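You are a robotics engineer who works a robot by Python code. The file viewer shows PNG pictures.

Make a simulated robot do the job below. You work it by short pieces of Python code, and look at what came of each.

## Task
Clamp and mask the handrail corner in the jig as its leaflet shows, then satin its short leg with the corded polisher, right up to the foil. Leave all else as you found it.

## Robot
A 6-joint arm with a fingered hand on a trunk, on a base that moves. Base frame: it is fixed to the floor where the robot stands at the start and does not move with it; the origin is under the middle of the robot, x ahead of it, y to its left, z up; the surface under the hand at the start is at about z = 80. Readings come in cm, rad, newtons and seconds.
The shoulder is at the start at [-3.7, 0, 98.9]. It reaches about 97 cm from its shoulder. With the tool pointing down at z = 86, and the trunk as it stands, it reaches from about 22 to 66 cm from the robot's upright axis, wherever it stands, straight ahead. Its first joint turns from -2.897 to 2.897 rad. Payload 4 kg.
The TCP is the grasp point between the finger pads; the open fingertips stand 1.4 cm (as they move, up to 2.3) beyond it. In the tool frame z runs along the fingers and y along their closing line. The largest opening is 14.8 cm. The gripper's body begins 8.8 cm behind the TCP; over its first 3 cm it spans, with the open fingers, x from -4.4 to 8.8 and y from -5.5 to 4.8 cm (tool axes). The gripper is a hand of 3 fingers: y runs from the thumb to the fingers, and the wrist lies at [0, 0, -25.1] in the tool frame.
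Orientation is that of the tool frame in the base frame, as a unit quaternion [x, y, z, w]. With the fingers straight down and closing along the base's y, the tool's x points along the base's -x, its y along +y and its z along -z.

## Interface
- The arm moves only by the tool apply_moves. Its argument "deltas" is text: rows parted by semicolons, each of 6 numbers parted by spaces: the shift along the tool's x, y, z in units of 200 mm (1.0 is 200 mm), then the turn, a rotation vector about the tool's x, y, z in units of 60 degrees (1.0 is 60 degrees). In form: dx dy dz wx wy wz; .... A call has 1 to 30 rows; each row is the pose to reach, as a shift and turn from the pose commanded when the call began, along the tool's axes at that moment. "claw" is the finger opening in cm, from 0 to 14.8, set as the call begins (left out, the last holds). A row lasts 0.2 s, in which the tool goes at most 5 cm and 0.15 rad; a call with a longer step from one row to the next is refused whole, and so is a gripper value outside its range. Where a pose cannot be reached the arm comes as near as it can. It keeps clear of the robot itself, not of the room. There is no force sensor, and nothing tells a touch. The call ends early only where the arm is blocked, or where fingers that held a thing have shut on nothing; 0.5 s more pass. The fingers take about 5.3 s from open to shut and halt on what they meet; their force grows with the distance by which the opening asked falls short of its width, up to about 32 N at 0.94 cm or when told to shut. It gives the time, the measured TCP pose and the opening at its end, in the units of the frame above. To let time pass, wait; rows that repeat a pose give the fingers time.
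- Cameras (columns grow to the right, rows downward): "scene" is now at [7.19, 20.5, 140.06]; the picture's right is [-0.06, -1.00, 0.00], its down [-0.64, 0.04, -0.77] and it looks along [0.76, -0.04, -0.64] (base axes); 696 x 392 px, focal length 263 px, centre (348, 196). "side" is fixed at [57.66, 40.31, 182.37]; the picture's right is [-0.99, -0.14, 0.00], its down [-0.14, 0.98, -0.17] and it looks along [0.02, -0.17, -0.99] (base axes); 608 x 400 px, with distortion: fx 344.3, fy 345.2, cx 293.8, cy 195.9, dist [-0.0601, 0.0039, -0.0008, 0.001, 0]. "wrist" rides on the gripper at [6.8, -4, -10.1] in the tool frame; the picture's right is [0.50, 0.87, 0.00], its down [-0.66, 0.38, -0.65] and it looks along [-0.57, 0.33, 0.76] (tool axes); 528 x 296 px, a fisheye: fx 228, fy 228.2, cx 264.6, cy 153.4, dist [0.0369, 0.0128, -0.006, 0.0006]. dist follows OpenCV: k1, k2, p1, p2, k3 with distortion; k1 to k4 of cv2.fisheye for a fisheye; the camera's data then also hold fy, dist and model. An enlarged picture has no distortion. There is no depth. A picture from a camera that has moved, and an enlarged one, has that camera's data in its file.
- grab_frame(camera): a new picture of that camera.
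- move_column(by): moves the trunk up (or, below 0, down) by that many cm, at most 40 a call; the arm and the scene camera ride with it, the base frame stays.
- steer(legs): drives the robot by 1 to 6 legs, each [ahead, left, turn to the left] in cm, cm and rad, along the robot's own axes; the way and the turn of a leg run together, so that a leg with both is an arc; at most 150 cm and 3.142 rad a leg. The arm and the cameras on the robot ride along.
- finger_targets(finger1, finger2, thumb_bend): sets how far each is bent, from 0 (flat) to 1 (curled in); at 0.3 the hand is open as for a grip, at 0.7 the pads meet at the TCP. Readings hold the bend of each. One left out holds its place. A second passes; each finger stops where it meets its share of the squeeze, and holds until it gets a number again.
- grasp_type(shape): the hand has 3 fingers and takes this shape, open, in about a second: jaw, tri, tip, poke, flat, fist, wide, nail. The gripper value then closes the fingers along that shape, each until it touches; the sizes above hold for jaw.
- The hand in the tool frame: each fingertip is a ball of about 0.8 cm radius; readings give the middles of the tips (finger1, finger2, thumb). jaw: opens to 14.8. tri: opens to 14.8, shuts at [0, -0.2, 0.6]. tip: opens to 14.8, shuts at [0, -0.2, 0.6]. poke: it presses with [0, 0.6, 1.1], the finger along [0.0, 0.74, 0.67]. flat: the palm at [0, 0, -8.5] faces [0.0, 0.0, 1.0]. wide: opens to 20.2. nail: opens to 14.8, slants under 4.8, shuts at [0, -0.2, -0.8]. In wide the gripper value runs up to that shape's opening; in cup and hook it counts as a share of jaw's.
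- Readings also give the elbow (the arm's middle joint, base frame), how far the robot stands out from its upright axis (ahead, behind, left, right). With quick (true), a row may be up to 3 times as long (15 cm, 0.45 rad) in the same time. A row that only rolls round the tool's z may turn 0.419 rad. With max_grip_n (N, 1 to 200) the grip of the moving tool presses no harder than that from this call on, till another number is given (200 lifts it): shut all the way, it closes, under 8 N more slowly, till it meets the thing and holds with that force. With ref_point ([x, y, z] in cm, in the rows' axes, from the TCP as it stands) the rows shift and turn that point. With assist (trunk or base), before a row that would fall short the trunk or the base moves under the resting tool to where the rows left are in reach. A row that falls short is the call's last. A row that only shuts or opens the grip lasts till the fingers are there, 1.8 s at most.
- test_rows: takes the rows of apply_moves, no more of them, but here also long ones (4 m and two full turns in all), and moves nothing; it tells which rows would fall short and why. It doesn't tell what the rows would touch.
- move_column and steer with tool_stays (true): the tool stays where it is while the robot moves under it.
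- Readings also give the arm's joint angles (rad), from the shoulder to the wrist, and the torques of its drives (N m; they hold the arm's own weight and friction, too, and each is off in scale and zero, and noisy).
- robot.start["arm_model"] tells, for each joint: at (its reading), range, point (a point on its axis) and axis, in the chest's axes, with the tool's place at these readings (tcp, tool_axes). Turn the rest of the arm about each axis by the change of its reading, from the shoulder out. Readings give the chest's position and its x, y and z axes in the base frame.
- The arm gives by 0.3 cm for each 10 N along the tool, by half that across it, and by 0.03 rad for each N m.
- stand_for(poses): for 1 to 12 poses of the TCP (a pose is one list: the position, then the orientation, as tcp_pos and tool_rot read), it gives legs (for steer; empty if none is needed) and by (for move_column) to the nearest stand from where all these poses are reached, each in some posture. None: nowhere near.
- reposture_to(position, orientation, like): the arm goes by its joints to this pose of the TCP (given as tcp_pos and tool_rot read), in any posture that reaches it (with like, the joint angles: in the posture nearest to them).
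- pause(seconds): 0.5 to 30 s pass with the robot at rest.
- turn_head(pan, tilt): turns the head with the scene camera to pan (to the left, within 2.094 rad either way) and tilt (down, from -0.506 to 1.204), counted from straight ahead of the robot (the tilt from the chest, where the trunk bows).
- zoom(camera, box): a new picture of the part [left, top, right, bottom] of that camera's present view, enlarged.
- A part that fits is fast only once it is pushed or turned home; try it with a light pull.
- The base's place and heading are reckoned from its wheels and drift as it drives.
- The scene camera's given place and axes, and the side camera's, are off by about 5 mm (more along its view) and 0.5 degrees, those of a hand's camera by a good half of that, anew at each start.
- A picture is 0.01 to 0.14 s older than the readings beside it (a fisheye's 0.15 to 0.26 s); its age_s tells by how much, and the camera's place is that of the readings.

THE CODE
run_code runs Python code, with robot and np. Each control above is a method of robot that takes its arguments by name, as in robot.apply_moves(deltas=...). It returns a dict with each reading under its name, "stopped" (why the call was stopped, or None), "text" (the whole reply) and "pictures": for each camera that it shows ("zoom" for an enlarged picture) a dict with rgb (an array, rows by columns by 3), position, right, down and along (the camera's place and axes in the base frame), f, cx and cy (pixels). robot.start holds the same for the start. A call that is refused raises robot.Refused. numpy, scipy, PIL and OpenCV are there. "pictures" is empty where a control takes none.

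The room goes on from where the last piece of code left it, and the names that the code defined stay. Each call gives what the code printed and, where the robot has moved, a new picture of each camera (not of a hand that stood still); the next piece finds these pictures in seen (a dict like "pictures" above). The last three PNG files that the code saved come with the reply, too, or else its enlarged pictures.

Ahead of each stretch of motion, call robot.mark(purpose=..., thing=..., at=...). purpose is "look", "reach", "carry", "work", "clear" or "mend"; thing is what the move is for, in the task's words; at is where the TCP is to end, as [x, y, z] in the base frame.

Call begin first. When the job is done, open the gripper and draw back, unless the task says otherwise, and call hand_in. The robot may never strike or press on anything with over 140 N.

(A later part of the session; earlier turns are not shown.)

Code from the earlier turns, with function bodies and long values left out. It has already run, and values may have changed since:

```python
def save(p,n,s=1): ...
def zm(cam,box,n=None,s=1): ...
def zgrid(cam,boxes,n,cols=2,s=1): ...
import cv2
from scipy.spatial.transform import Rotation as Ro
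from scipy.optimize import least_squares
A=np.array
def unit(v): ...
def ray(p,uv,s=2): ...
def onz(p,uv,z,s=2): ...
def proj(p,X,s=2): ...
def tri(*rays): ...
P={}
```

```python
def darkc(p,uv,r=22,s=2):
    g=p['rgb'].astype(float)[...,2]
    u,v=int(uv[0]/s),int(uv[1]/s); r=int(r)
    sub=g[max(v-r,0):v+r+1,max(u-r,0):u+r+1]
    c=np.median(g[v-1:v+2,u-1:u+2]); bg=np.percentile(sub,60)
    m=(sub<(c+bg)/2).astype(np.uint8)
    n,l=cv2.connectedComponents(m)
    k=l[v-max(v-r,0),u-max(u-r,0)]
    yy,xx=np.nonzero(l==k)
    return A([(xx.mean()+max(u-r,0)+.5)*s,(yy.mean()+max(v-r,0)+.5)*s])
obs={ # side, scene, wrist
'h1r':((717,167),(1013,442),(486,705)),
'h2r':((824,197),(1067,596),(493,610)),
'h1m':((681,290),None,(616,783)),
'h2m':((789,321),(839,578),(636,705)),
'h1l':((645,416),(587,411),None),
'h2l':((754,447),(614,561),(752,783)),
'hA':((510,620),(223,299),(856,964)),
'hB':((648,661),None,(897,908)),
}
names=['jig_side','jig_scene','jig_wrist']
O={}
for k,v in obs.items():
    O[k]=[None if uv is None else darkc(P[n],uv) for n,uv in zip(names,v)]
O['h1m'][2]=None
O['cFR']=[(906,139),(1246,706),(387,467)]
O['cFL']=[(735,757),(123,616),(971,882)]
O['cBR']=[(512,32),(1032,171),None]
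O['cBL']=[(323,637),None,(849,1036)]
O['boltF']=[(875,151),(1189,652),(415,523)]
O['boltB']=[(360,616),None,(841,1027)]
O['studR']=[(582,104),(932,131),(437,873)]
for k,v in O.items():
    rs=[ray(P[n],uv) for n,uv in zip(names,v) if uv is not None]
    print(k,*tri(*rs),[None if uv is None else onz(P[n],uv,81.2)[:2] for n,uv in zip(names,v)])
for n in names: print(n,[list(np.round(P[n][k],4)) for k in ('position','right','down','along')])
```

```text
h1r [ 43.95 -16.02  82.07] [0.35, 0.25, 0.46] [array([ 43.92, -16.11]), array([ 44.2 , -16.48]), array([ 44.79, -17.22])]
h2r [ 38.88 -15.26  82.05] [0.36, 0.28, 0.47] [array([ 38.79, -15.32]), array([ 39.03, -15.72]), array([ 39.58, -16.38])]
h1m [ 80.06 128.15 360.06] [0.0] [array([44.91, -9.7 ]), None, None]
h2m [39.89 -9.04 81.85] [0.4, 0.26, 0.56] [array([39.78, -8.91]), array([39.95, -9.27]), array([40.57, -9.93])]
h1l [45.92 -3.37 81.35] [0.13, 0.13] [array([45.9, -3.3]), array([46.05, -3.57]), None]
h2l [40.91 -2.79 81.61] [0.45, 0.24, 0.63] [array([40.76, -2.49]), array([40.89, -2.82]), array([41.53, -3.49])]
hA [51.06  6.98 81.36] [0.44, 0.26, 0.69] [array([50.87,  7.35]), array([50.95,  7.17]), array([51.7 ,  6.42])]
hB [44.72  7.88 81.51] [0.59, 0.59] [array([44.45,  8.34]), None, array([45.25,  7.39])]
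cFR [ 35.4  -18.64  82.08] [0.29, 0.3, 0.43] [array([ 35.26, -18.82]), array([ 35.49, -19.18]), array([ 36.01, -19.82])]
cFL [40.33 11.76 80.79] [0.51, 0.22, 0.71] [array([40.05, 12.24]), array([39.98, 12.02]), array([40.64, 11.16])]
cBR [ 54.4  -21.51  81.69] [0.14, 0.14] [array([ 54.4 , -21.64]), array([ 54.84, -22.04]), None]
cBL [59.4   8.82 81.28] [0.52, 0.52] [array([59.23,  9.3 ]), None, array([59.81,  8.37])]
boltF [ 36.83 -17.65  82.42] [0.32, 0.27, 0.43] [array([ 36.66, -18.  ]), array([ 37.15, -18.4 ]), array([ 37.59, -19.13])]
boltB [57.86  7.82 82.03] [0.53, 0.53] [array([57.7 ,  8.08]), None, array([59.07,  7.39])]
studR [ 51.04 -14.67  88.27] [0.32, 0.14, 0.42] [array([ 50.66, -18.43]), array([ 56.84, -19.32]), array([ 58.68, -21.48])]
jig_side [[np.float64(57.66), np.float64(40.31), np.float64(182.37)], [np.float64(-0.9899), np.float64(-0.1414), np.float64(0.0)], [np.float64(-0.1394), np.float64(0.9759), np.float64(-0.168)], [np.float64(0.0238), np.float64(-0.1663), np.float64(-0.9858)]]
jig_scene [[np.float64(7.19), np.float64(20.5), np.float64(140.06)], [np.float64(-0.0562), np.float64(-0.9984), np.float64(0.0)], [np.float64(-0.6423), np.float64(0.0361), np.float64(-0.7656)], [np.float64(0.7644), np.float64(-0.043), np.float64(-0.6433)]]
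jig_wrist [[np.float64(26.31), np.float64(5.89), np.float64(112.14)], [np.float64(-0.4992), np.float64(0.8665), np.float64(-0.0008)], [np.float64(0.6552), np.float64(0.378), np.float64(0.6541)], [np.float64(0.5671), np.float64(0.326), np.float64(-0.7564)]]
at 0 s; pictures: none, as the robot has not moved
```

```python
p=P['tray_side']
for n,uv,z in [('pin1',(540,510),85.5),('pin2',(492,627),85.5),('knob1',(455,574),84.2),('knob2',(752,186),84.2),('strap1',(597,409),83.9),('strap2',(655,137),83.3),
  ('s1a',(504,383),83.9),('s1b',(692,380),83.9),('s1c',(693,436),83.9),('s1d',(502,439),83.9),('s2a',(655,54),83.3),('s2b',(713,67),83.3),('s2c',(657,225),83.3),('s2d',(598,210),83.3),
  ('t1',(622,25),82),('t2',(359,688),82),('t3',(609,765),82)]:
    print(n,onz(p,uv,z))
p=P['cor_side'];q=P['cor_scene']
for n,a,b in [('longend_out',(63,470),(521,101)),('longend_in',(104,361),(634,106)),('outer',(778,684),(441,570)),('inner',(702,540),(592,486)),('short_in',(779,301),(876,503)),('short_out',(895,336),(877,594)),('outer_bot',(787,711),(442,665)),('blk',(851,267),(946,571))]:
    print(n,*tri(ray(p,a),ray(q,b)),onz(p,a,84))
for uv in [(906,144),(1167,218),(1132,333),(868,257)]: print('foil',onz(p,uv,84))
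p=P['jig_side']
print('edge',onz(p,(1024,0),80),onz(p,(815,790),80))
p=P['cor_side'];print('wall',onz(p,(165,0),80),onz(p,(0,445),80))
P['rob']=zm('side',[370,60,608,260],'a.png',2)
P['b']=zm('wrist',[200,0,528,160],'b.png',1.5)
```

```text
pin1 [ 83.72 -16.09  85.5 ]
pin2 [ 84.67 -11.23  85.5 ]
knob1 [ 86.77 -13.83  84.2 ]
knob2 [ 78.32 -31.31  84.2 ]
strap1 [ 82.72 -21.43  83.9 ]
strap2 [ 82.57 -33.52  83.3 ]
s1a [ 86.39 -22.    83.9 ]
s1b [ 79.35 -23.13  83.9 ]
s1c [ 78.94 -20.84  83.9 ]
s1d [ 86.06 -19.7   83.9 ]
s2a [ 83.15 -37.08  83.3 ]
s2b [ 80.83 -36.84  83.3 ]
s2c [ 81.87 -29.8   83.3 ]
s2d [ 84.23 -30.11  83.3 ]
t1 [ 84.99 -39.18  82.  ]
t2 [90.2  -9.92 82.  ]
t3 [80.31 -8.18 82.  ]
longend_out [95.01 15.73 84.24] [0.1, 0.1] [95.13 15.57 84.  ]
longend_in [94.42 11.96 84.27] [0.07, 0.07] [94.53 11.81 84.  ]
outer [71.35 19.3  83.9 ] [0.06, 0.06] [71.35 19.27 84.  ]
inner [74.49 14.94 84.11] [0.05, 0.05] [74.5  14.96 84.  ]
short_in [73.32  6.79 84.1 ] [0.01, 0.01] [73.34  6.74 84.  ]
short_out [69.44  7.36 84.06] [0.03, 0.03] [69.44  7.38 84.  ]
outer_bot [71.44 19.35 80.18] [0.05, 0.05] [70.93 20.09 84.  ]
blk [71.32  5.   83.17] [0.02, 0.02] [71.21  5.27 84.  ]
foil [70.09  0.87 84.  ]
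foil [61.31  2.18 84.  ]
foil [61.89  6.2  84.  ]
foil [70.72  4.86 84.  ]
edge [ 30.03 -27.55  80.  ] [36.07 12.93 80.  ]
wall [96.47 -2.29 80.  ] [98.9  14.01 80.  ]
at 0 s; pictures: a.png, b.png
```

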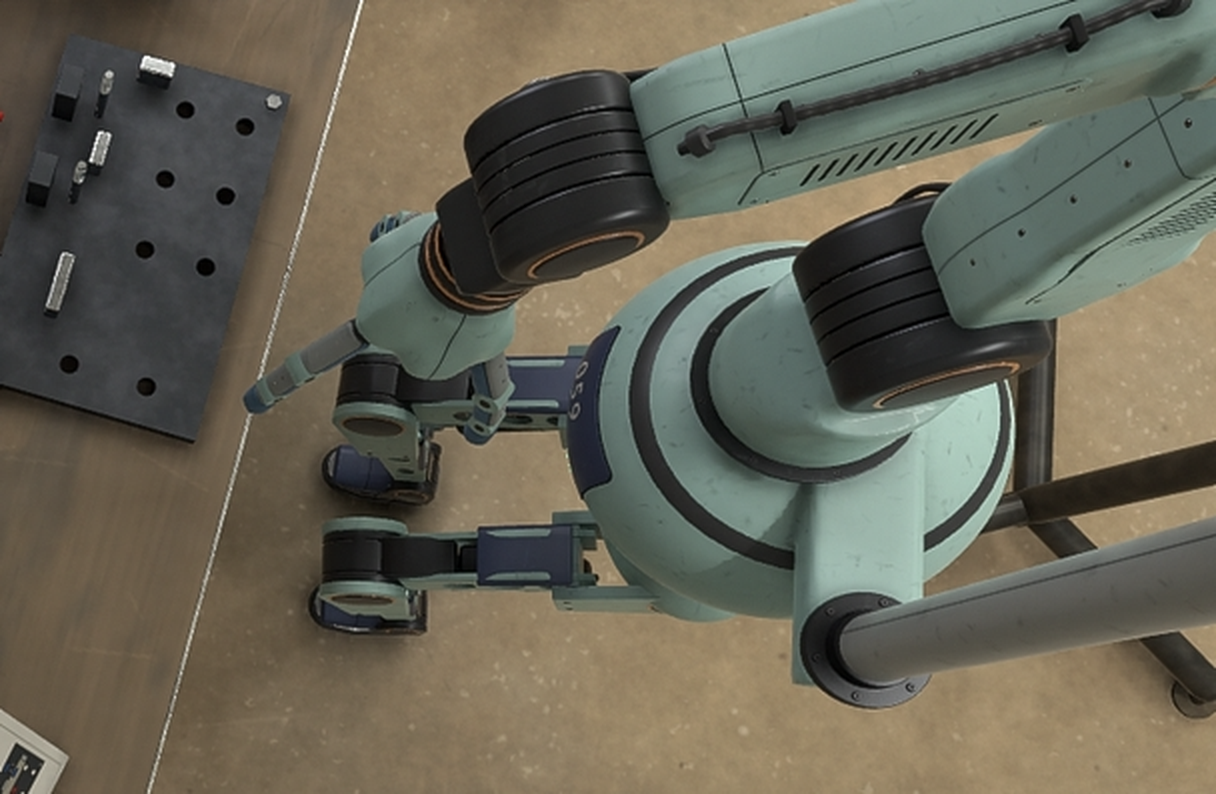

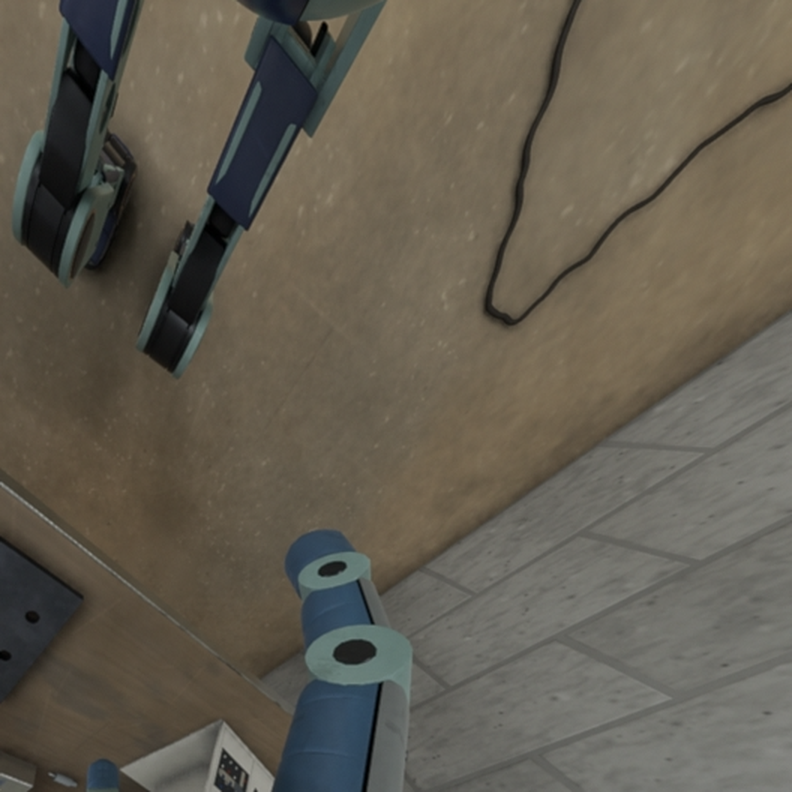

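```python
p=P['rob']
print('trunk front',[onz(p,(568,420),z) for z in (65,72,80)])
print('knee',tri(ray(p,(322,570)),ray(P['b'],(160,365),1.5)))
print('stool',[onz(p,(1020,505),z) for z in (0,10,30)],onz(p,(1190,695),0))
def Rdown(yaw):
    # tool z down; yaw (deg) about base z from the start orientation
    return Ro.from_euler('z',yaw,degrees=True)*Ro.from_quat([0,1,0,0])
def pose(p,R): return list(map(float,p))+list(map(float,R.as_quat()))
pts=[(87.5,-14.5,84),(87.5,-14.5,92),(83,-34,83),(83,-34,92),(80,16,82),(45,7.5,84),(45,-10,84),(45,-10,96),(51,-15,90)]
print(robot.stand_for(poses=[pose(x,Rdown(0)) for x in pts])['text'])
AM=robot.start['arm_model']
def fk(q,st):
    R=Ro.identity();t=np.zeros(3);pts=[]
    for i in range(7):
        ax=A(AM['axis'][i]);pt=A(AM['point'][i])
        pts.append(R.apply(pt)+t)
        if np.linalg.norm(ax)<.1: continue
        Ri=Ro.from_rotvec(ax*(q[i]-AM['at'][i]))
        ti=pt-Ri.apply(pt)
        t=R.apply(ti)+t;R=R*Ri
    C=Ro.from_matrix(A(st['chest axes']).T);c=A(st['chest position'])
    return C.apply(R.apply(AM['tcp'])+t)+c, C*R*Ro.from_matrix(A(AM['tool_axes']).T), C.apply(A(pts))+c
print(fk(robot.start['joint angles'],robot.start))
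def ik(p,R,st,q0=None):
    q0=A(st['joint angles'] if q0 is None else q0,float)
    idx=[0,1,3,4,5,6];rg=A(AM['range'])[idx]
    def f(x):
        q=np.zeros(7);q[idx]=x
        a,b,_=fk(q,st)
        return np.r_[a-A(p),30*(b*R.inv()).as_rotvec()]
    s=least_squares(f,np.clip(q0[idx],rg[:,0]+1e-3,rg[:,1]-1e-3),bounds=(rg[:,0],rg[:,1]))
    q=np.zeros(7);q[idx]=s.x
    return q,round(float(np.linalg.norm(s.fun)),2)
for d in range(60,76,2): print(d,[ik((d,0,z),Rdown(0),robot.start)[1] for z in (82,86,92,98)])
```

```text
trunk front [array([ 2.86,  0.84, 65.  ]), array([ 6.13,  3.19, 72.  ]), array([ 9.87,  5.88, 80.  ])]
knee (array([15.82, 11.57, 31.95]), [0.92, 0.92])
stool [array([-92.61, -17.59,   0.  ]), array([-84.37, -14.42,  10.  ]), array([-67.89,  -8.07,  30.  ])] [-116.26    6.48    0.  ]
legs: None
by: None
(array([ 33.24,   9.72, 102.03]), Rotation.from_matrix(array([[-1.,  0.,  0.],
                            [ 0.,  1., -0.],
                            [-0., -0., -1.]])), array([[ -7.01,   0.  ,  82.46],
       [ -3.65,   0.  ,  98.87],
       [ -3.24,  -0.59, 110.07],
       [  1.36,  -0.82, 136.15],
       [ 12.5 ,   2.7 , 135.66],
       [ 33.23,   9.72, 127.1 ],
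       [ 33.23,   9.72, 120.1 ]]))
60 [0.0, 0.0, 0.0, 0.0]
62 [0.0, 0.0, 0.0, 0.0]
64 [0.0, 0.0, 0.0, 0.0]
66 [0.0, 0.0, 0.0, 1.06]
68 [0.0, 0.23, 1.19, 2.53]
70 [1.32, 1.75, 2.69, 4.0]
72 [2.85, 3.26, 4.19, 5.48]
74 [4.37, 4.78, 5.69, 6.94]
at 0 s; pictures: scene, wrist, side
```

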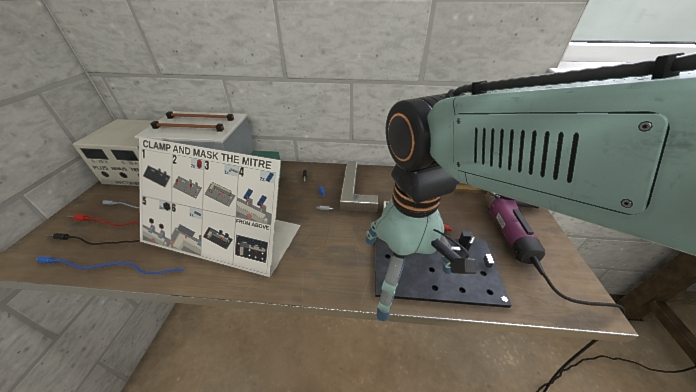

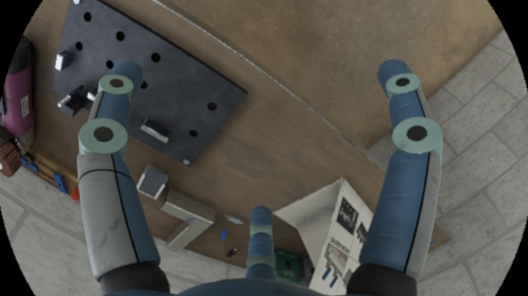

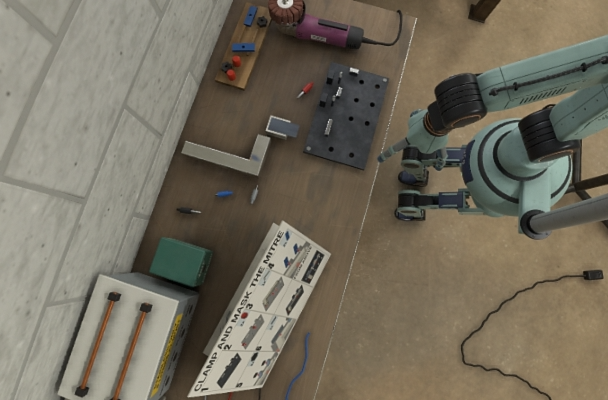

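```python
for d in range(14,28,2): print(d,[ik((d,0,z),Rdown(0),robot.start)[1] for z in (82,86,92,98)], ik((d,0,86),Rdown(0),robot.start)[0])
for pts in ([(87.5,-14.5,84)],[(85.5,-12,85),(45.7,-10.7,84)],[(87.5,-14.5,84),(83,-34,83),(51,-15,90)],[(87.5,-14.5,84),(83,-34,83),(51,-15,90),(78,16,82),(45.7,-10.7,84)]):
    print(robot.stand_for(poses=[pose(x,Rdown(0)) for x in pts])['text'])
S=robot.start
CMD=[A(S['tcp_pos'],float),Ro.from_quat(S['tool_rot'])]
def rows_for(ps,cmd=None):
    p0,R0=cmd or CMD
    out=[]
    for p,R in ps:
        d=R0.inv().apply(A(p,float)-p0)/20
        w=(R0.inv()*R).as_rotvec()/(np.pi/3)
        out.append(' '.join('%.5f'%x for x in np.r_[d,w]))
    return '; '.join(out)
for x in [(20,0,84),(22,0,84),(22,0,95),(66,0,84),(67.5,0,84),(69,0,84),(66,0,92)]:
    print(x,robot.test_rows(deltas=rows_for([(x,Rdown(0))]))['text'])
```

```text
14 [6.74, 5.31, 2.19, 0.0] [ 0.   -0.36  0.    2.57 -0.    0.83 -1.57]
16 [5.24, 3.88, 0.93, 0.0] [ 0.   -0.33  0.    2.57 -0.    0.78 -1.57]
18 [3.74, 2.45, 0.0, 0.0] [ 0.   -0.3   0.    2.57 -0.    0.73 -1.57]
20 [2.24, 1.02, 0.0, 0.0] [ 0.   -0.28  0.    2.57 -0.    0.68 -1.57]
22 [0.74, 0.0, 0.0, 0.0] [ 0.   -0.25  0.    2.55 -0.    0.64 -1.57]
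24 [0.0, 0.0, 0.0, 0.0] [ 0.   -0.2   0.    2.49 -0.    0.65 -1.57]
26 [0.0, 0.0, 0.0, 0.0] [ 0.   -0.16  0.    2.44 -0.    0.66 -1.57]
legs: [[30.0, 0.0, 0.0]]
by: 0.0
legs: [[30.0, 7.5, 0.0]]
by: 0.0
legs: [[30.0, 0.0, 0.0]]
by: 0.0
legs: None
by: None
(20, 0, 84) would fall short: row 1 (row 1: joint 3 at its end (1 is at the shoulder); short by 2.5 cm and 0.0 rad; the last pose is in reach with the trunk moved by -10.0 cm; with assist the robot looks for a place from which the rows are in reach)
fingertips at the last pose, as now bent (base frame): [[13.0, 4.0, 83.5], [27.2, 4.0, 83.5], [20.1, -8.3, 83.5]]
(22, 0, 84) every row is in reach
fingertips at the last pose, as now bent (base frame): [[15.0, 4.0, 83.5], [29.2, 4.0, 83.5], [22.1, -8.3, 83.5]]
(22, 0, 95) every row is in reach
fingertips at the last pose, as now bent (base frame): [[15.0, 4.1, 94.5], [29.2, 4.1, 94.5], [22.1, -8.2, 94.5]]
(66, 0, 84) every row is in reach
fingertips at the last pose, as now bent (base frame): [[59.0, 4.0, 83.5], [73.2, 4.0, 83.5], [66.1, -8.3, 83.5]]
(67.5, 0, 84) every row is in reach
fingertips at the last pose, as now bent (base frame): [[60.5, 4.0, 83.5], [74.7, 4.0, 83.5], [67.6, -8.3, 83.5]]
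(69, 0, 84) would fall short: row 1 (row 1: the arm is stretched; short by 1.2 cm and 0.0 rad; the last pose is in reach with the trunk moved by 10.0 cm; with assist the robot looks for a place from which the rows are in reach)
fingertips at the last pose, as now bent (base frame): [[62.0, 4.0, 83.5], [76.2, 4.0, 83.5], [69.1, -8.3, 83.5]]
(66, 0, 92) every row is in reach
fingertips at the last pose, as now bent (base frame): [[59.0, 4.1, 91.5], [73.2, 4.1, 91.5], [66.1, -8.2, 91.5]]
at 0 s; pictures: scene, wrist, side
```

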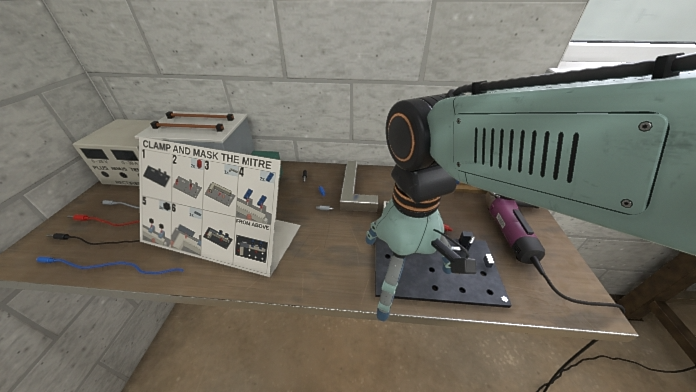

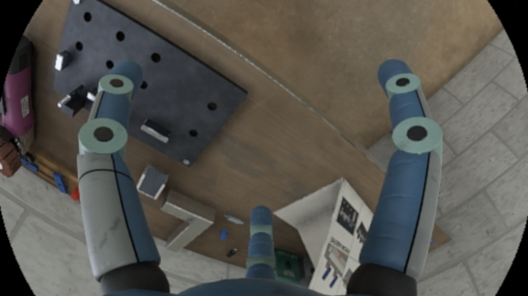

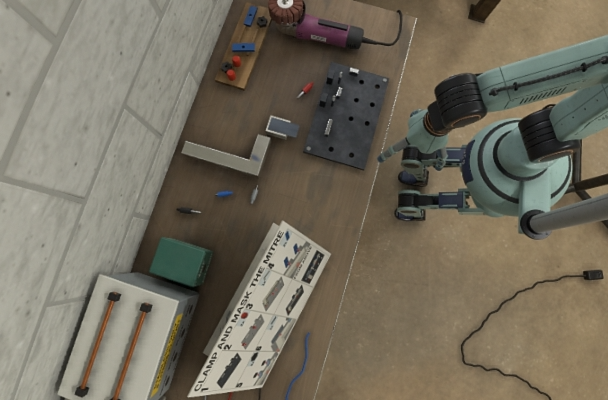

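```python
robot.mark(purpose='reach',thing='red pin',at=[56.5,-5.5,102])
r=robot.steer(legs=[[23.3,-8.4,-0.15]])
print(r['text'])
robot.mark(purpose='look',thing='jig and parts board',at=r['tcp_pos'])
r=robot.turn_head(pan=-0.42,tilt=0.95)
S=r
print(r['text'])
```

```text
time_s: 2.1
tcp_pos: [56.61, -5.53, 102.07]
tool_rot: [0.078, 0.997, 0.0, 0.0]
gripper_width: 14.79
shape: jaw
bend: [0.3, 0.3, 0.3]
fingertips: [[7.14, 4.12, 0.62], [-7.11, 4.1, 0.58], [-0.02, -8.19, 0.69]]
joint angles: [-0.309, -0.173, 0.0, 1.925, -0.066, 1.197, -1.243]
joint torques: [0.52, -12.78, 0.54, -10.32, -0.01, 0.27, -0.02]
elbow: [23.63, -11.09, 135.96]
trunk travel left (down, up): [-13.8, 17.9]
robot x, y, heading: [22.24, -9.96, -0.15]
stands out: [41.4, 31.6, 33.9, 26.0]
chest position: [15.73, -9.01, 99.43]
chest axes: [[0.9678, -0.1522, -0.2007], [0.1554, 0.9879, 0.0001], [0.1982, -0.0313, 0.9797]]
head pan, tilt: [-0.056, 0.698]
time_s: 3.3
tcp_pos: [56.64, -5.55, 102.07]
tool_rot: [0.078, 0.997, 0.0, 0.0]
gripper_width: 14.79
shape: jaw
bend: [0.3, 0.3, 0.3]
fingertips: [[7.14, 4.12, 0.62], [-7.11, 4.1, 0.58], [-0.02, -8.19, 0.69]]
joint angles: [-0.309, -0.173, 0.0, 1.925, -0.066, 1.197, -1.243]
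joint torques: [0.4, -13.0, 0.59, -10.14, -0.06, 0.21, -0.01]
elbow: [23.63, -11.09, 135.96]
trunk travel left (down, up): [-13.8, 17.9]
robot x, y, heading: [22.29, -9.99, -0.15]
stands out: [41.4, 31.7, 35.4, 26.0]
chest position: [15.76, -9.03, 99.43]
chest axes: [[0.9678, -0.1524, -0.2005], [0.1555, 0.9878, 0.0], [0.198, -0.0312, 0.9797]]
head pan, tilt: [-0.422, 0.951]
at 3 s; pictures: scene, wrist, side
```

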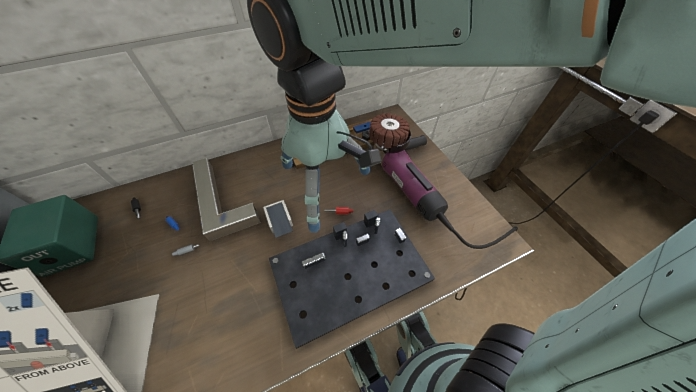

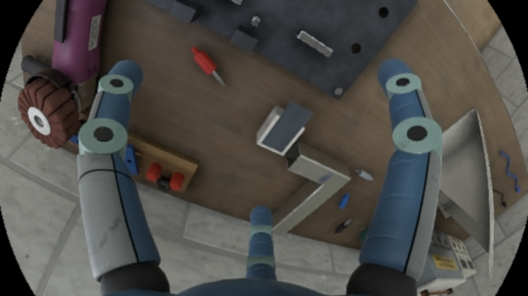

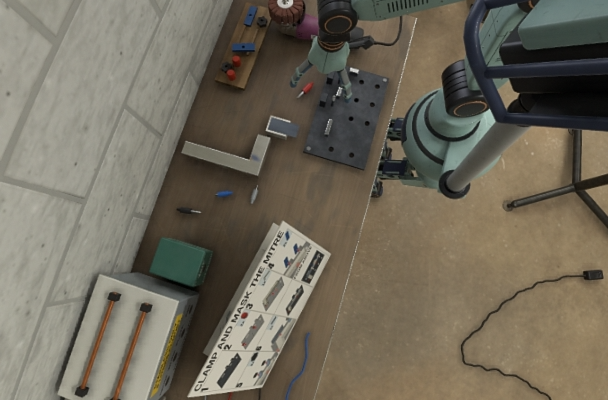

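```python
P['sock']=zm('scene',[615,90,685,140],'a.png',1.5)
P['pol_sc2']=zm('scene',[350,105,460,230],'b.png',2)
P['jig_sc2']=zm('scene',[262,205,442,352],'c.png',2)
```

```text
at 3 s; pictures: a.png, b.png, c.png
```

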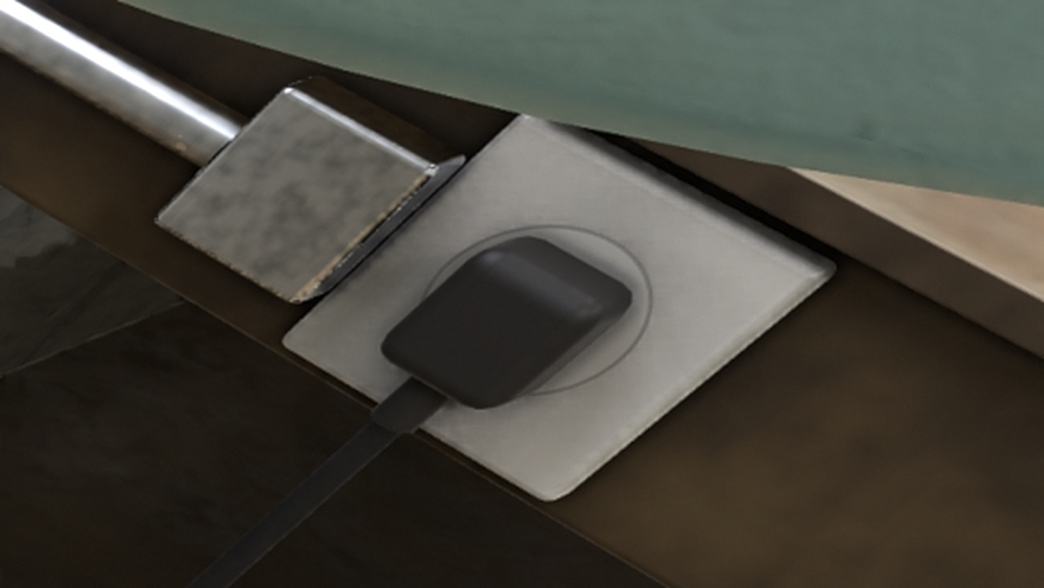

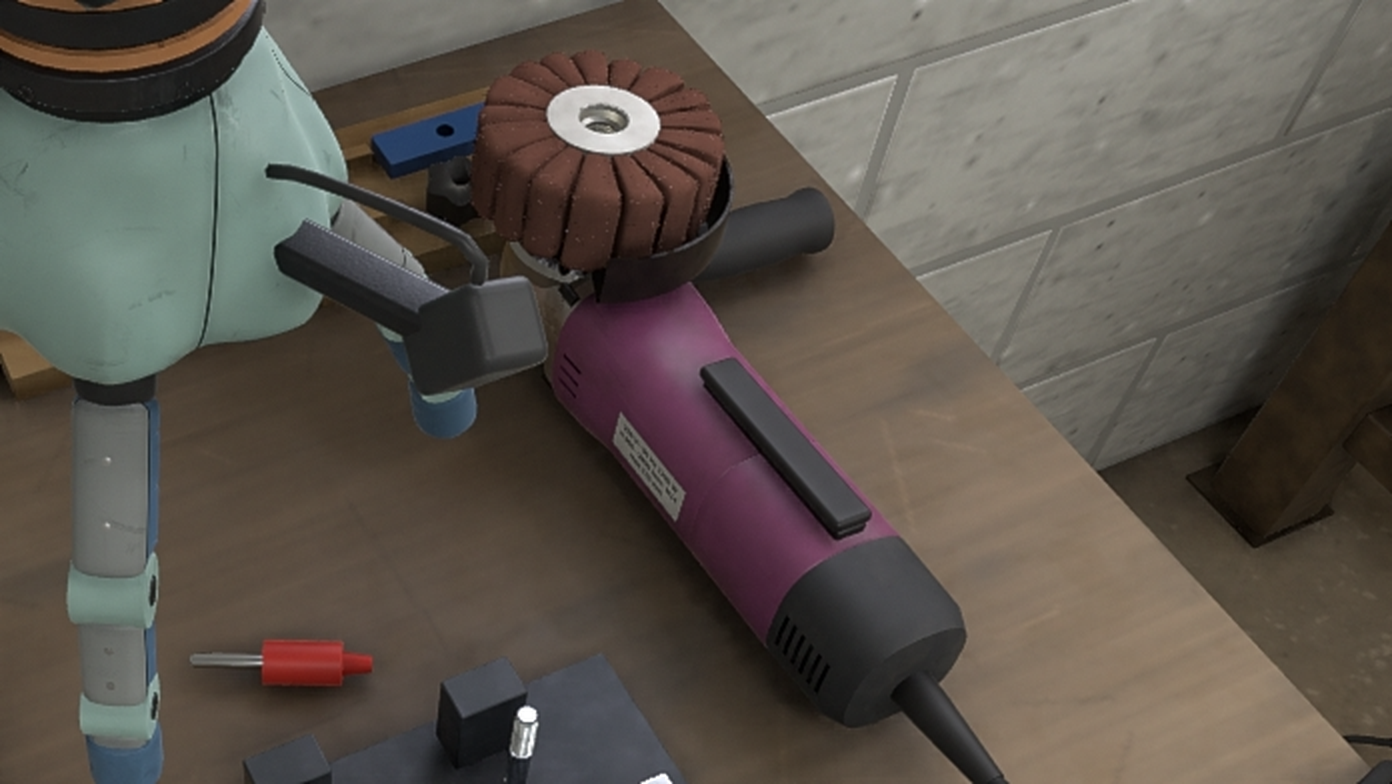

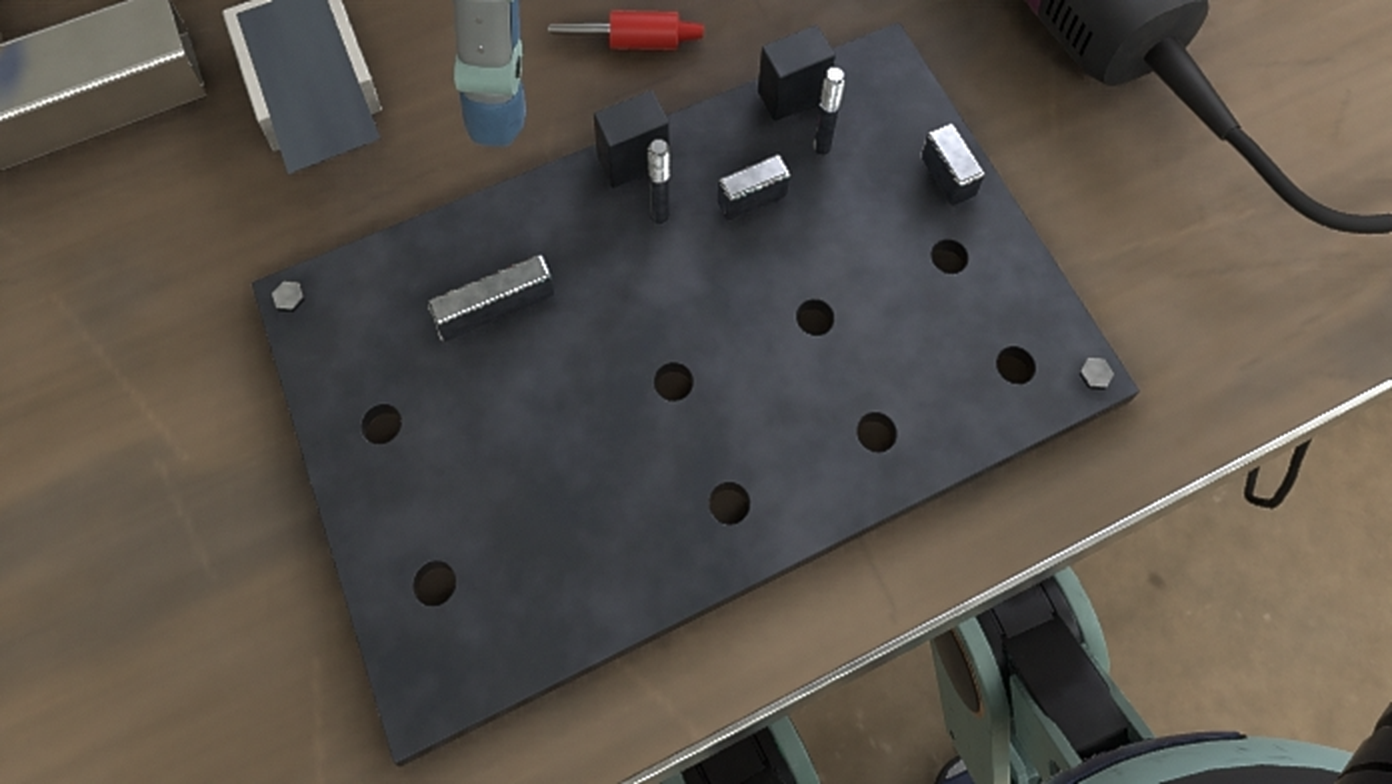

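```python
STAND=1
for k in P:
    P[k]['stand']=1 if k in('sock','pol_sc2','jig_sc2') else 0
    P[k]['cam']='side' if P[k]['position'][2]>170 else ('scene' if P[k]['position'][2]>130 else 'wrist')
_zm=zm
def zm(cam,box,n=None,s=2):
    p=_zm(cam,[float(b) for b in box],n,s); p['cam']=cam;p['stand']=STAND; return p
def rawproj(cam,X):
    p=robot.grab_frame(camera=cam)['pictures'][cam]
    d=A(X,float)-p['position'];c=A([d@p['right'],d@p['down'],d@p['along']])
    if cam=='wrist':
        th=np.arctan2(np.hypot(c[0],c[1]),c[2]);k=p['dist']
        td=th*(1+k[0]*th**2+k[1]*th**4+k[2]*th**6+k[3]*th**8);xy=unit(c[:2])*td
    else:
        xy=c[:2]/c[2]
        if cam=='side': r2=xy@xy;xy=xy*(1-.0601*r2+.0039*r2*r2)
    return xy*p['f']+[p['cx'],p['cy']],p['f']/np.linalg.norm(c),p['rgb'].shape
def zat(cam,X,half,n=None,s=2):
    uv,sc,sh=rawproj(cam,X);h=half*sc
    box=[max(uv[0]-h,0),max(uv[1]-h,0),min(uv[0]+h,sh[1]),min(uv[1]+h,sh[0])]
    return zm(cam,box,n,s)
P['w1a']=zm('wrist',[210,0,400,160],'a.png')
P['w1b']=zm('wrist',[115,125,210,205],'b.png')
P['cor_sc2']=zm('scene',[180,150,305,245],'c.png')
```

```text
at 3 s; pictures: a.png, b.png, c.png
```

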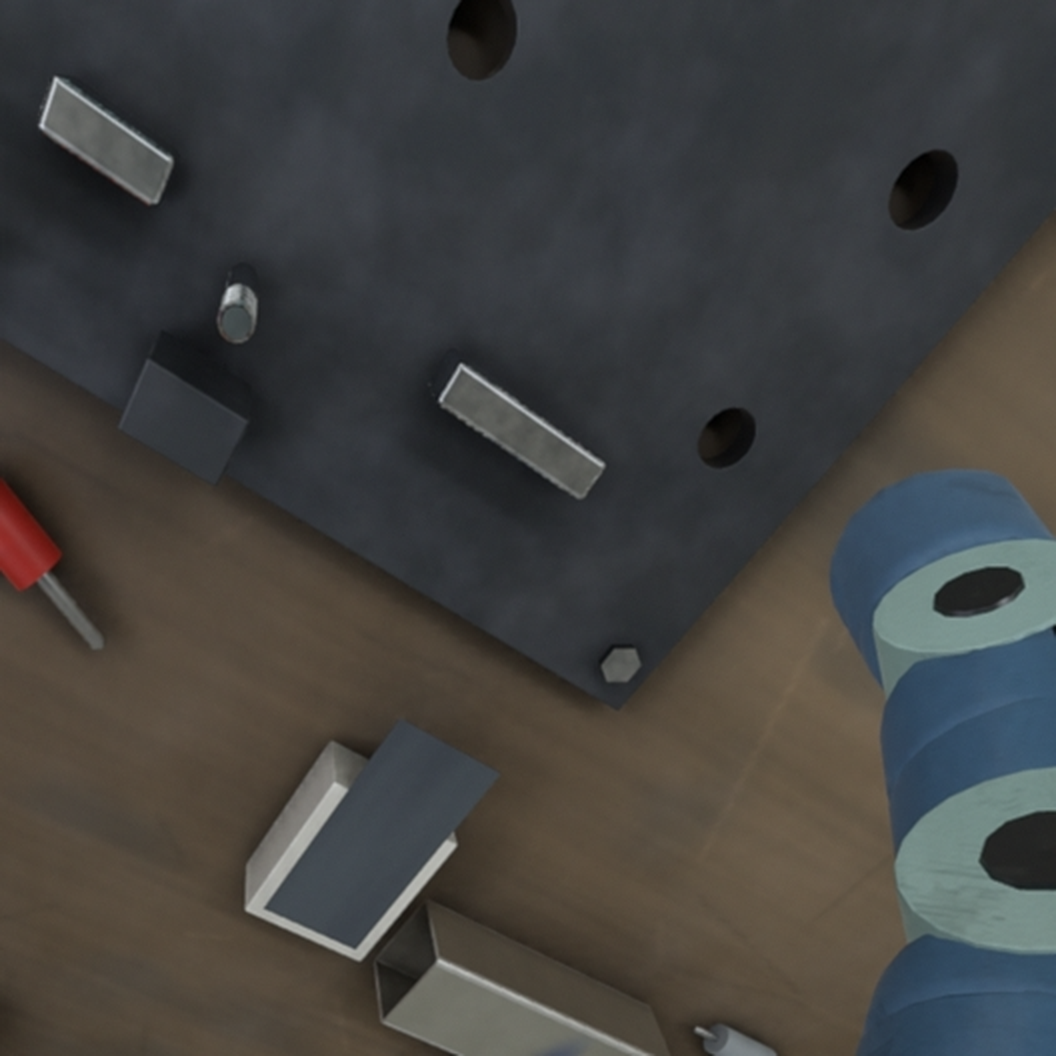

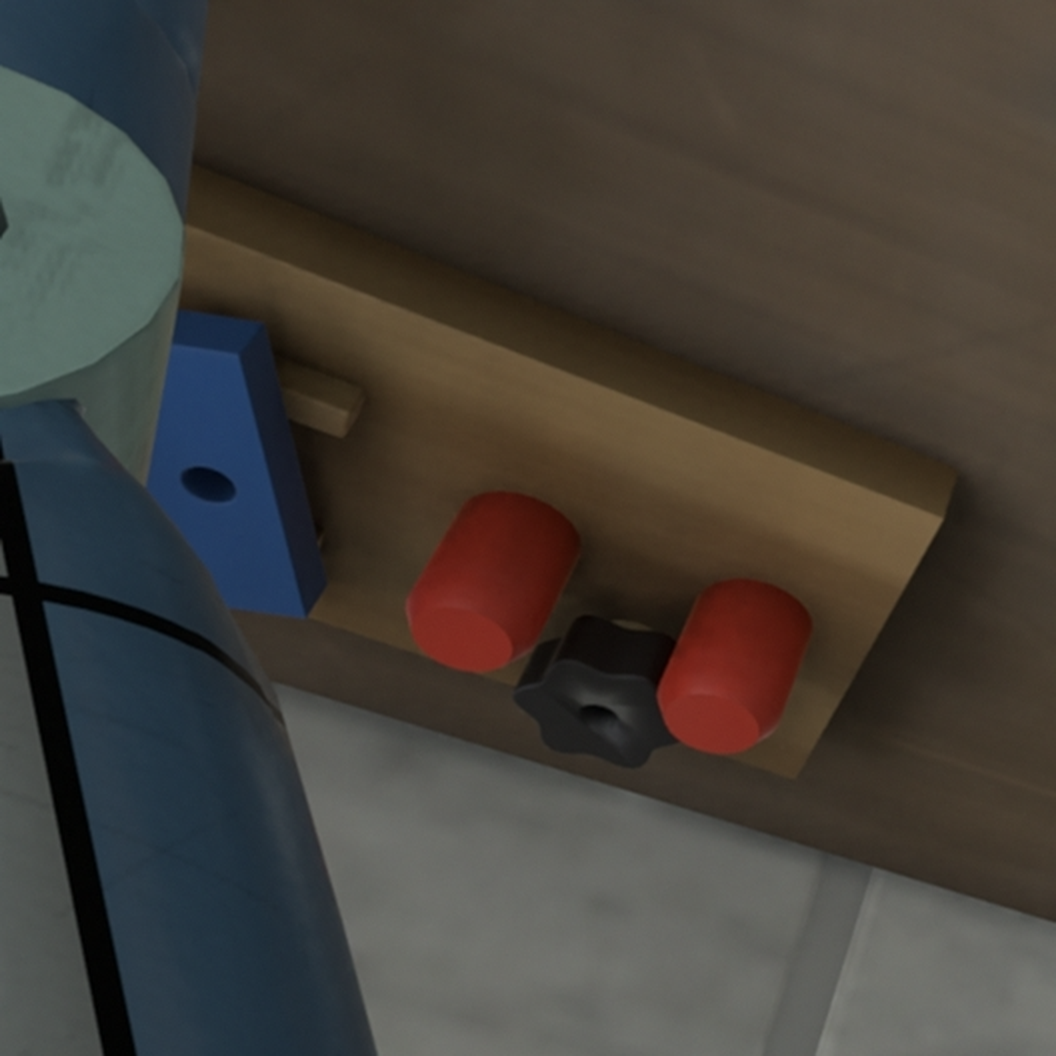

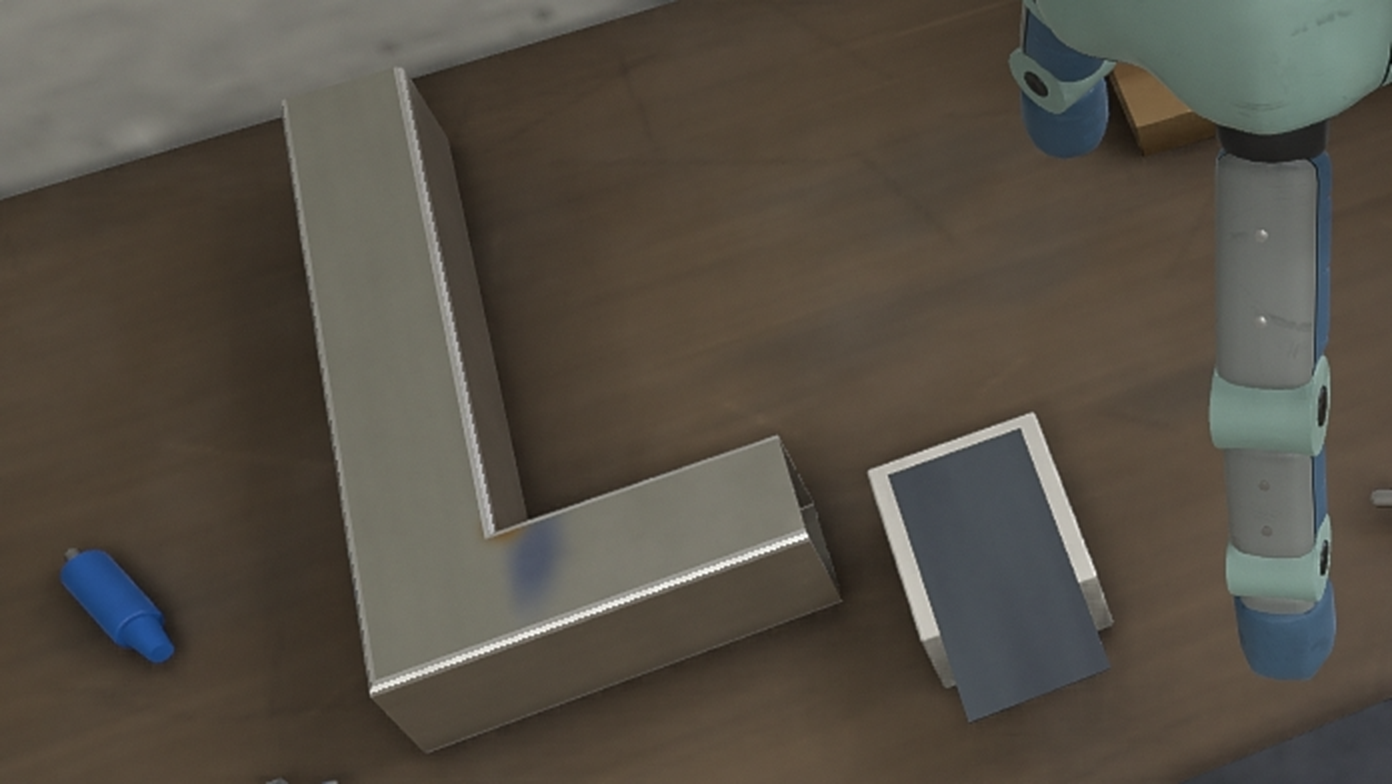

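```python
OBS=[]
def add(pic,dark=False,**kw):
    for k,uv in kw.items():
        if dark: uv=darkc(P[pic],uv,r=dark if dark is not True else 22)
        OBS[:]=[o for o in OBS if not(o[0]==k and o[1]==pic)]
        OBS.append((k,pic,A(uv,float)))
for k,v in O.items():
    for n,uv in zip(names,v):
        if uv is not None: add(n,**{k:uv})
add('jig_sc2',dark=True,h1r=(949,256),h2r=(1016,365),h1m=(815,317),h2m=(877,432),h1l=(673,381),h2l=(729,503),hA=(381,423),hB=(434,583))
add('jig_sc2',cFR=(1139,392),cFL=(396,764),cBR=(899,25),cBL=(252,283),boltF=(1098,372),boltB=(287,294),studR=(835,74),studL=(658,147))
add('jig_side',studL=(532,264))
add('w1a',hA=(726,438),hB=(923,190),cBL=(619,710),boltB=(621,665),studL=(236,322),fFR=(400,720),fFL=(500,774),fBL=(356,948),fBR=(263,908),bBL=(360,961),bBR=(246,908),hlL_BR=(120,427),hlL_BL=(217,484),hlL_FL=(248,421),hlL_FR=(148,359))
add('jig_sc2',hlL_BL=(594,113),hlL_BR=(653,90),hlL_FR=(669,122),hlL_FL=(607,146))
add('cor_side',fBR=(906,144),fFR=(1167,218),fFL=(1132,333),fBL=(868,257),bBL=(850,267),bBR=(897,127),cLo=(63,470),cLi=(104,361),cO=(778,684),cSi=(779,301),cSo=(894,336))
add('cor_sc2',fBR=(1022,429),fBL=(888,475),fFL=(969,722),fFR=(1110,667),bBL=(868,470),bBR=(1033,412),cLo=(283,102),cLi=(401,68),cO=(371,692),cSi=(778,436),cSo=(806,537))
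add('cor_scene',cLo=(521,101),cLi=(633,106),cO=(442,569),cSi=(876,503),cSo=(877,592),bBL=(946,571))
add('tray_side',pin1=(539,510),pin2=(492,627),knob1=(455,574),strap1=(597,409),tFL=(609,765),tBL=(359,688),s1FL=(693,436),s1BL=(502,439))
add('w1b',pin1=(462,640),pin2=(712,723),knob1=(599,718),strap1=(208,484),tFL=(943,519),tBL=(797,778),s1FL=(240,353),s1BL=(306,617))
CAL={'wrist':np.zeros(6),'scene':np.zeros(6),'side':np.zeros(6)};DR={};SH={};PT={}
def shot(p): return (p['cam'],)+tuple(np.round(p['position'],1))+tuple(np.round(p['along'],2))
def corr(p,cal=None,dr=None,sh=None):
    cal=CAL if cal is None else cal;dr=DR if dr is None else dr;sh=SH if sh is None else sh
    M=np.c_[p['right'],p['down'],p['along']];c=cal[p['cam']]+sh.get(shot(p),0)
    pos=A(p['position'])+M@c[:3];M=M@Ro.from_rotvec(c[3:]).as_matrix()
    if p['cam']!='side' and p['stand'] in dr:
        d=dr[p['stand']];Rz=Ro.from_rotvec([0,0,d[2]]).as_matrix();c0=A([20,-10,0.])
        pos=Rz@(pos-c0)+c0+[d[0],d[1],0];M=Rz@M
    q=dict(p);q.update(position=pos,right=M[:,0],down=M[:,1],along=M[:,2]);return q
LEVEL=[['h1r','h2r','h1m','h2m','h1l','h2l','hA','hB','cFR','cFL','cBR','cBL'],['cLo','cLi','cO','cSi','cSo']]
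KNOWN={}
def bundle(ref=1,verbose=True):
    from collections import Counter
    cnt=Counter(o[0] for o in OBS);pn=[k for k in cnt if cnt[k]>1 or k in KNOWN];ob=[o for o in OBS if o[0] in pn]
    pics=sorted({o[1] for o in ob});stands=sorted({P[n]['stand'] for n in pics if P[n]['cam']!='side'}-{ref})
    shots=sorted({shot(P[n]) for n in pics if P[n]['cam']!='side'})
    X0=[PT[k] if k in PT else (KNOWN[k][0] if k in KNOWN else tri(*[ray(corr(P[o[1]]),o[2]) for o in ob if o[0]==k])[0]) for k in pn]
    by={n:([pn.index(o[0]) for o in ob if o[1]==n],A([o[2] for o in ob if o[1]==n])) for n in pics}
    def un(x):
        cal={c:x[6*i:6*i+6] for i,c in enumerate(('wrist','scene','side'))};j=18
        dr={s:x[j+3*i:j+3*i+3] for i,s in enumerate(stands)};j+=3*len(stands)
        sh={s:x[j+6*i:j+6*i+6] for i,s in enumerate(shots)};j+=6*len(shots)
        return cal,dr,sh,x[j:].reshape(-1,3)
    def f(x,rep=False):
        cal,dr,sh,X=un(x);res=[]
        for n in pics:
            q=corr(P[n],cal,dr,sh);i,uv=by[n]
            e=proj(q,X[i])-uv;res.append(e.ravel()/1.2)
            if rep:
                for a,b in zip(i,e):
                    if np.linalg.norm(b)>3: print('  big',n,pn[a],b)
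        res+=[cal['wrist']/A([.2]*3+[.004]*3),cal['scene']/A([.4,.4,.7]+[.007]*3),cal['side']/A([.7,.7,.8]+[.01]*3)]
        res+=[d/A([.6,.6,.015]) for d in dr.values()]+[s/A([.03]*3+[.001]*3) for s in sh.values()]
        for L in LEVEL:
            z=A([X[pn.index(k),2] for k in L if k in pn]);res.append((z-z.mean())/.04)
        for k,(v,s) in KNOWN.items():
            if k in pn: res.append((X[pn.index(k)]-v)/s)
        return np.concatenate(res)
    x0=np.r_[CAL['wrist'],CAL['scene'],CAL['side'],np.ravel([DR.get(s,np.zeros(3)) for s in stands]),np.ravel([SH.get(s,np.zeros(6)) for s in shots]),np.ravel(X0)]
    s=least_squares(f,x0,loss='soft_l1',f_scale=2,x_scale='jac',max_nfev=25)
    cal,dr,sh,X=un(s.x);CAL.update(cal);DR.clear();DR.update(dr);SH.update(sh);PT.update({k:X[i].copy() for i,k in enumerate(pn)})
    r=f(s.x,True);sd=np.sqrt(np.diag(np.linalg.inv(s.jac.T@s.jac)));SD=un(sd)[3]
    print('rms',np.sqrt((r**2).mean()))
    for c in cal: print(c,cal[c][:3],np.degrees(cal[c][3:]))
    print({k:(v[:2],np.degrees(v[2]).round(2)) for k,v in dr.items()})
    for i,k in enumerate(pn):
        if verbose is True or (verbose and k in verbose): print(k,PT[k],SD[i])
bundle()
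```

```text
big jig_sc2 hlL_BL [-0.56  3.37]
  big jig_sc2 hlL_BR [-1.41  4.86]
  big jig_sc2 hlL_FL [1.9  2.39]
  big jig_wrist cFL [2.52 1.75]
  big w1b s1BL [3.39 0.27]
rms 0.8817912194786655
wrist [ 0.38  0.03 -0.14] [0.04 0.4  0.08]
scene [ 0.08 -0.    0.26] [0.03 0.04 0.15]
side [-0.13 -0.13 -0.2 ] [ 0.08 -0.06 -0.  ]
{0: (array([0.06, 0.05]), np.float64(-0.18))}
h1r [ 44.19 -16.31  81.48] [0.2  0.3  0.34]
h2r [ 39.07 -15.53  81.48] [0.19 0.29 0.34]
h1m [45.17 -9.92 81.46] [0.2  0.27 0.34]
h2m [40.05 -9.15 81.47] [0.19 0.26 0.34]
h1l [46.16 -3.53 81.46] [0.2  0.24 0.34]
h2l [41.02 -2.75 81.46] [0.19 0.24 0.34]
hA [51.15  7.06 81.41] [0.21 0.22 0.34]
hB [44.72  8.03 81.42] [0.2  0.22 0.34]
cFR [ 35.54 -18.93  81.48] [0.2  0.31 0.34]
cFL [40.26 11.95 81.43] [0.2  0.21 0.34]
cBR [ 54.66 -21.87  81.48] [0.24 0.33 0.34]
cBL [59.49  9.03 81.43] [0.25 0.23 0.34]
boltF [ 36.96 -17.87  81.98] [0.2  0.31 0.35]
boltB [58.    7.97 81.78] [0.24 0.23 0.35]
studR [ 51.32 -14.86  87.94] [0.21 0.29 0.31]
studL [52.69 -7.19 87.54] [0.21 0.25 0.33]
fFR [61.67  1.59 83.27] [0.25 0.24 0.34]
fFL [62.28  5.63 83.24] [0.26 0.23 0.34]
fBL [71.15  4.27 83.21] [0.3  0.25 0.34]
fBR [70.52  0.21 83.18] [0.3  0.25 0.34]
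bBL [71.71  4.7  83.12] [0.31 0.25 0.34]
bBR [70.92 -0.36 83.1 ] [0.3  0.25 0.34]
hlL_BR [56.49 -9.17 84.19] [0.27 0.27 0.64]
hlL_BL [56.77 -6.39 84.61] [0.24 0.25 0.46]
hlL_FL [55.06 -6.11 84.7 ] [0.23 0.25 0.41]
hlL_FR [54.67 -8.88 84.6 ] [0.23 0.26 0.44]
cLo [95.44 15.34 84.17] [0.47 0.3  0.34]
cLi [94.84 11.58 84.18] [0.46 0.29 0.34]
cO [71.61 19.03 84.14] [0.31 0.25 0.33]
cSi [73.58  6.51 84.16] [0.32 0.25 0.33]
cSo [69.74  7.12 84.18] [0.29 0.24 0.33]
pin1 [ 84.27 -16.83  84.96] [0.39 0.33 0.34]
pin2 [ 85.22 -11.98  84.86] [0.4  0.31 0.34]
knob1 [ 87.24 -14.4   83.85] [0.41 0.33 0.35]
strap1 [ 83.15 -22.03  83.55] [0.39 0.36 0.35]
tFL [80.72 -8.66 81.94] [0.37 0.3  0.36]
tBL [ 90.65 -10.36  81.76] [0.44 0.32 0.36]
s1FL [ 79.3  -21.32  83.66] [0.37 0.35 0.35]
s1BL [ 86.53 -20.26  83.49] [0.41 0.36 0.36]
at 3 s; pictures: none, as the robot has not moved
```

```python
P['wf']=zm('wrist',[70,50,455,290],'a.png')
P['sf']=zm('scene',[275,140,380,236],'b.png')
P['wf2']=zm('wrist',[220,196,305,290],'c.png',1)
print(P['wf2']['cx'],P['wf2']['f'])
```

```text
275.5 1077.3
at 3 s; pictures: a.png, b.png, c.png
```

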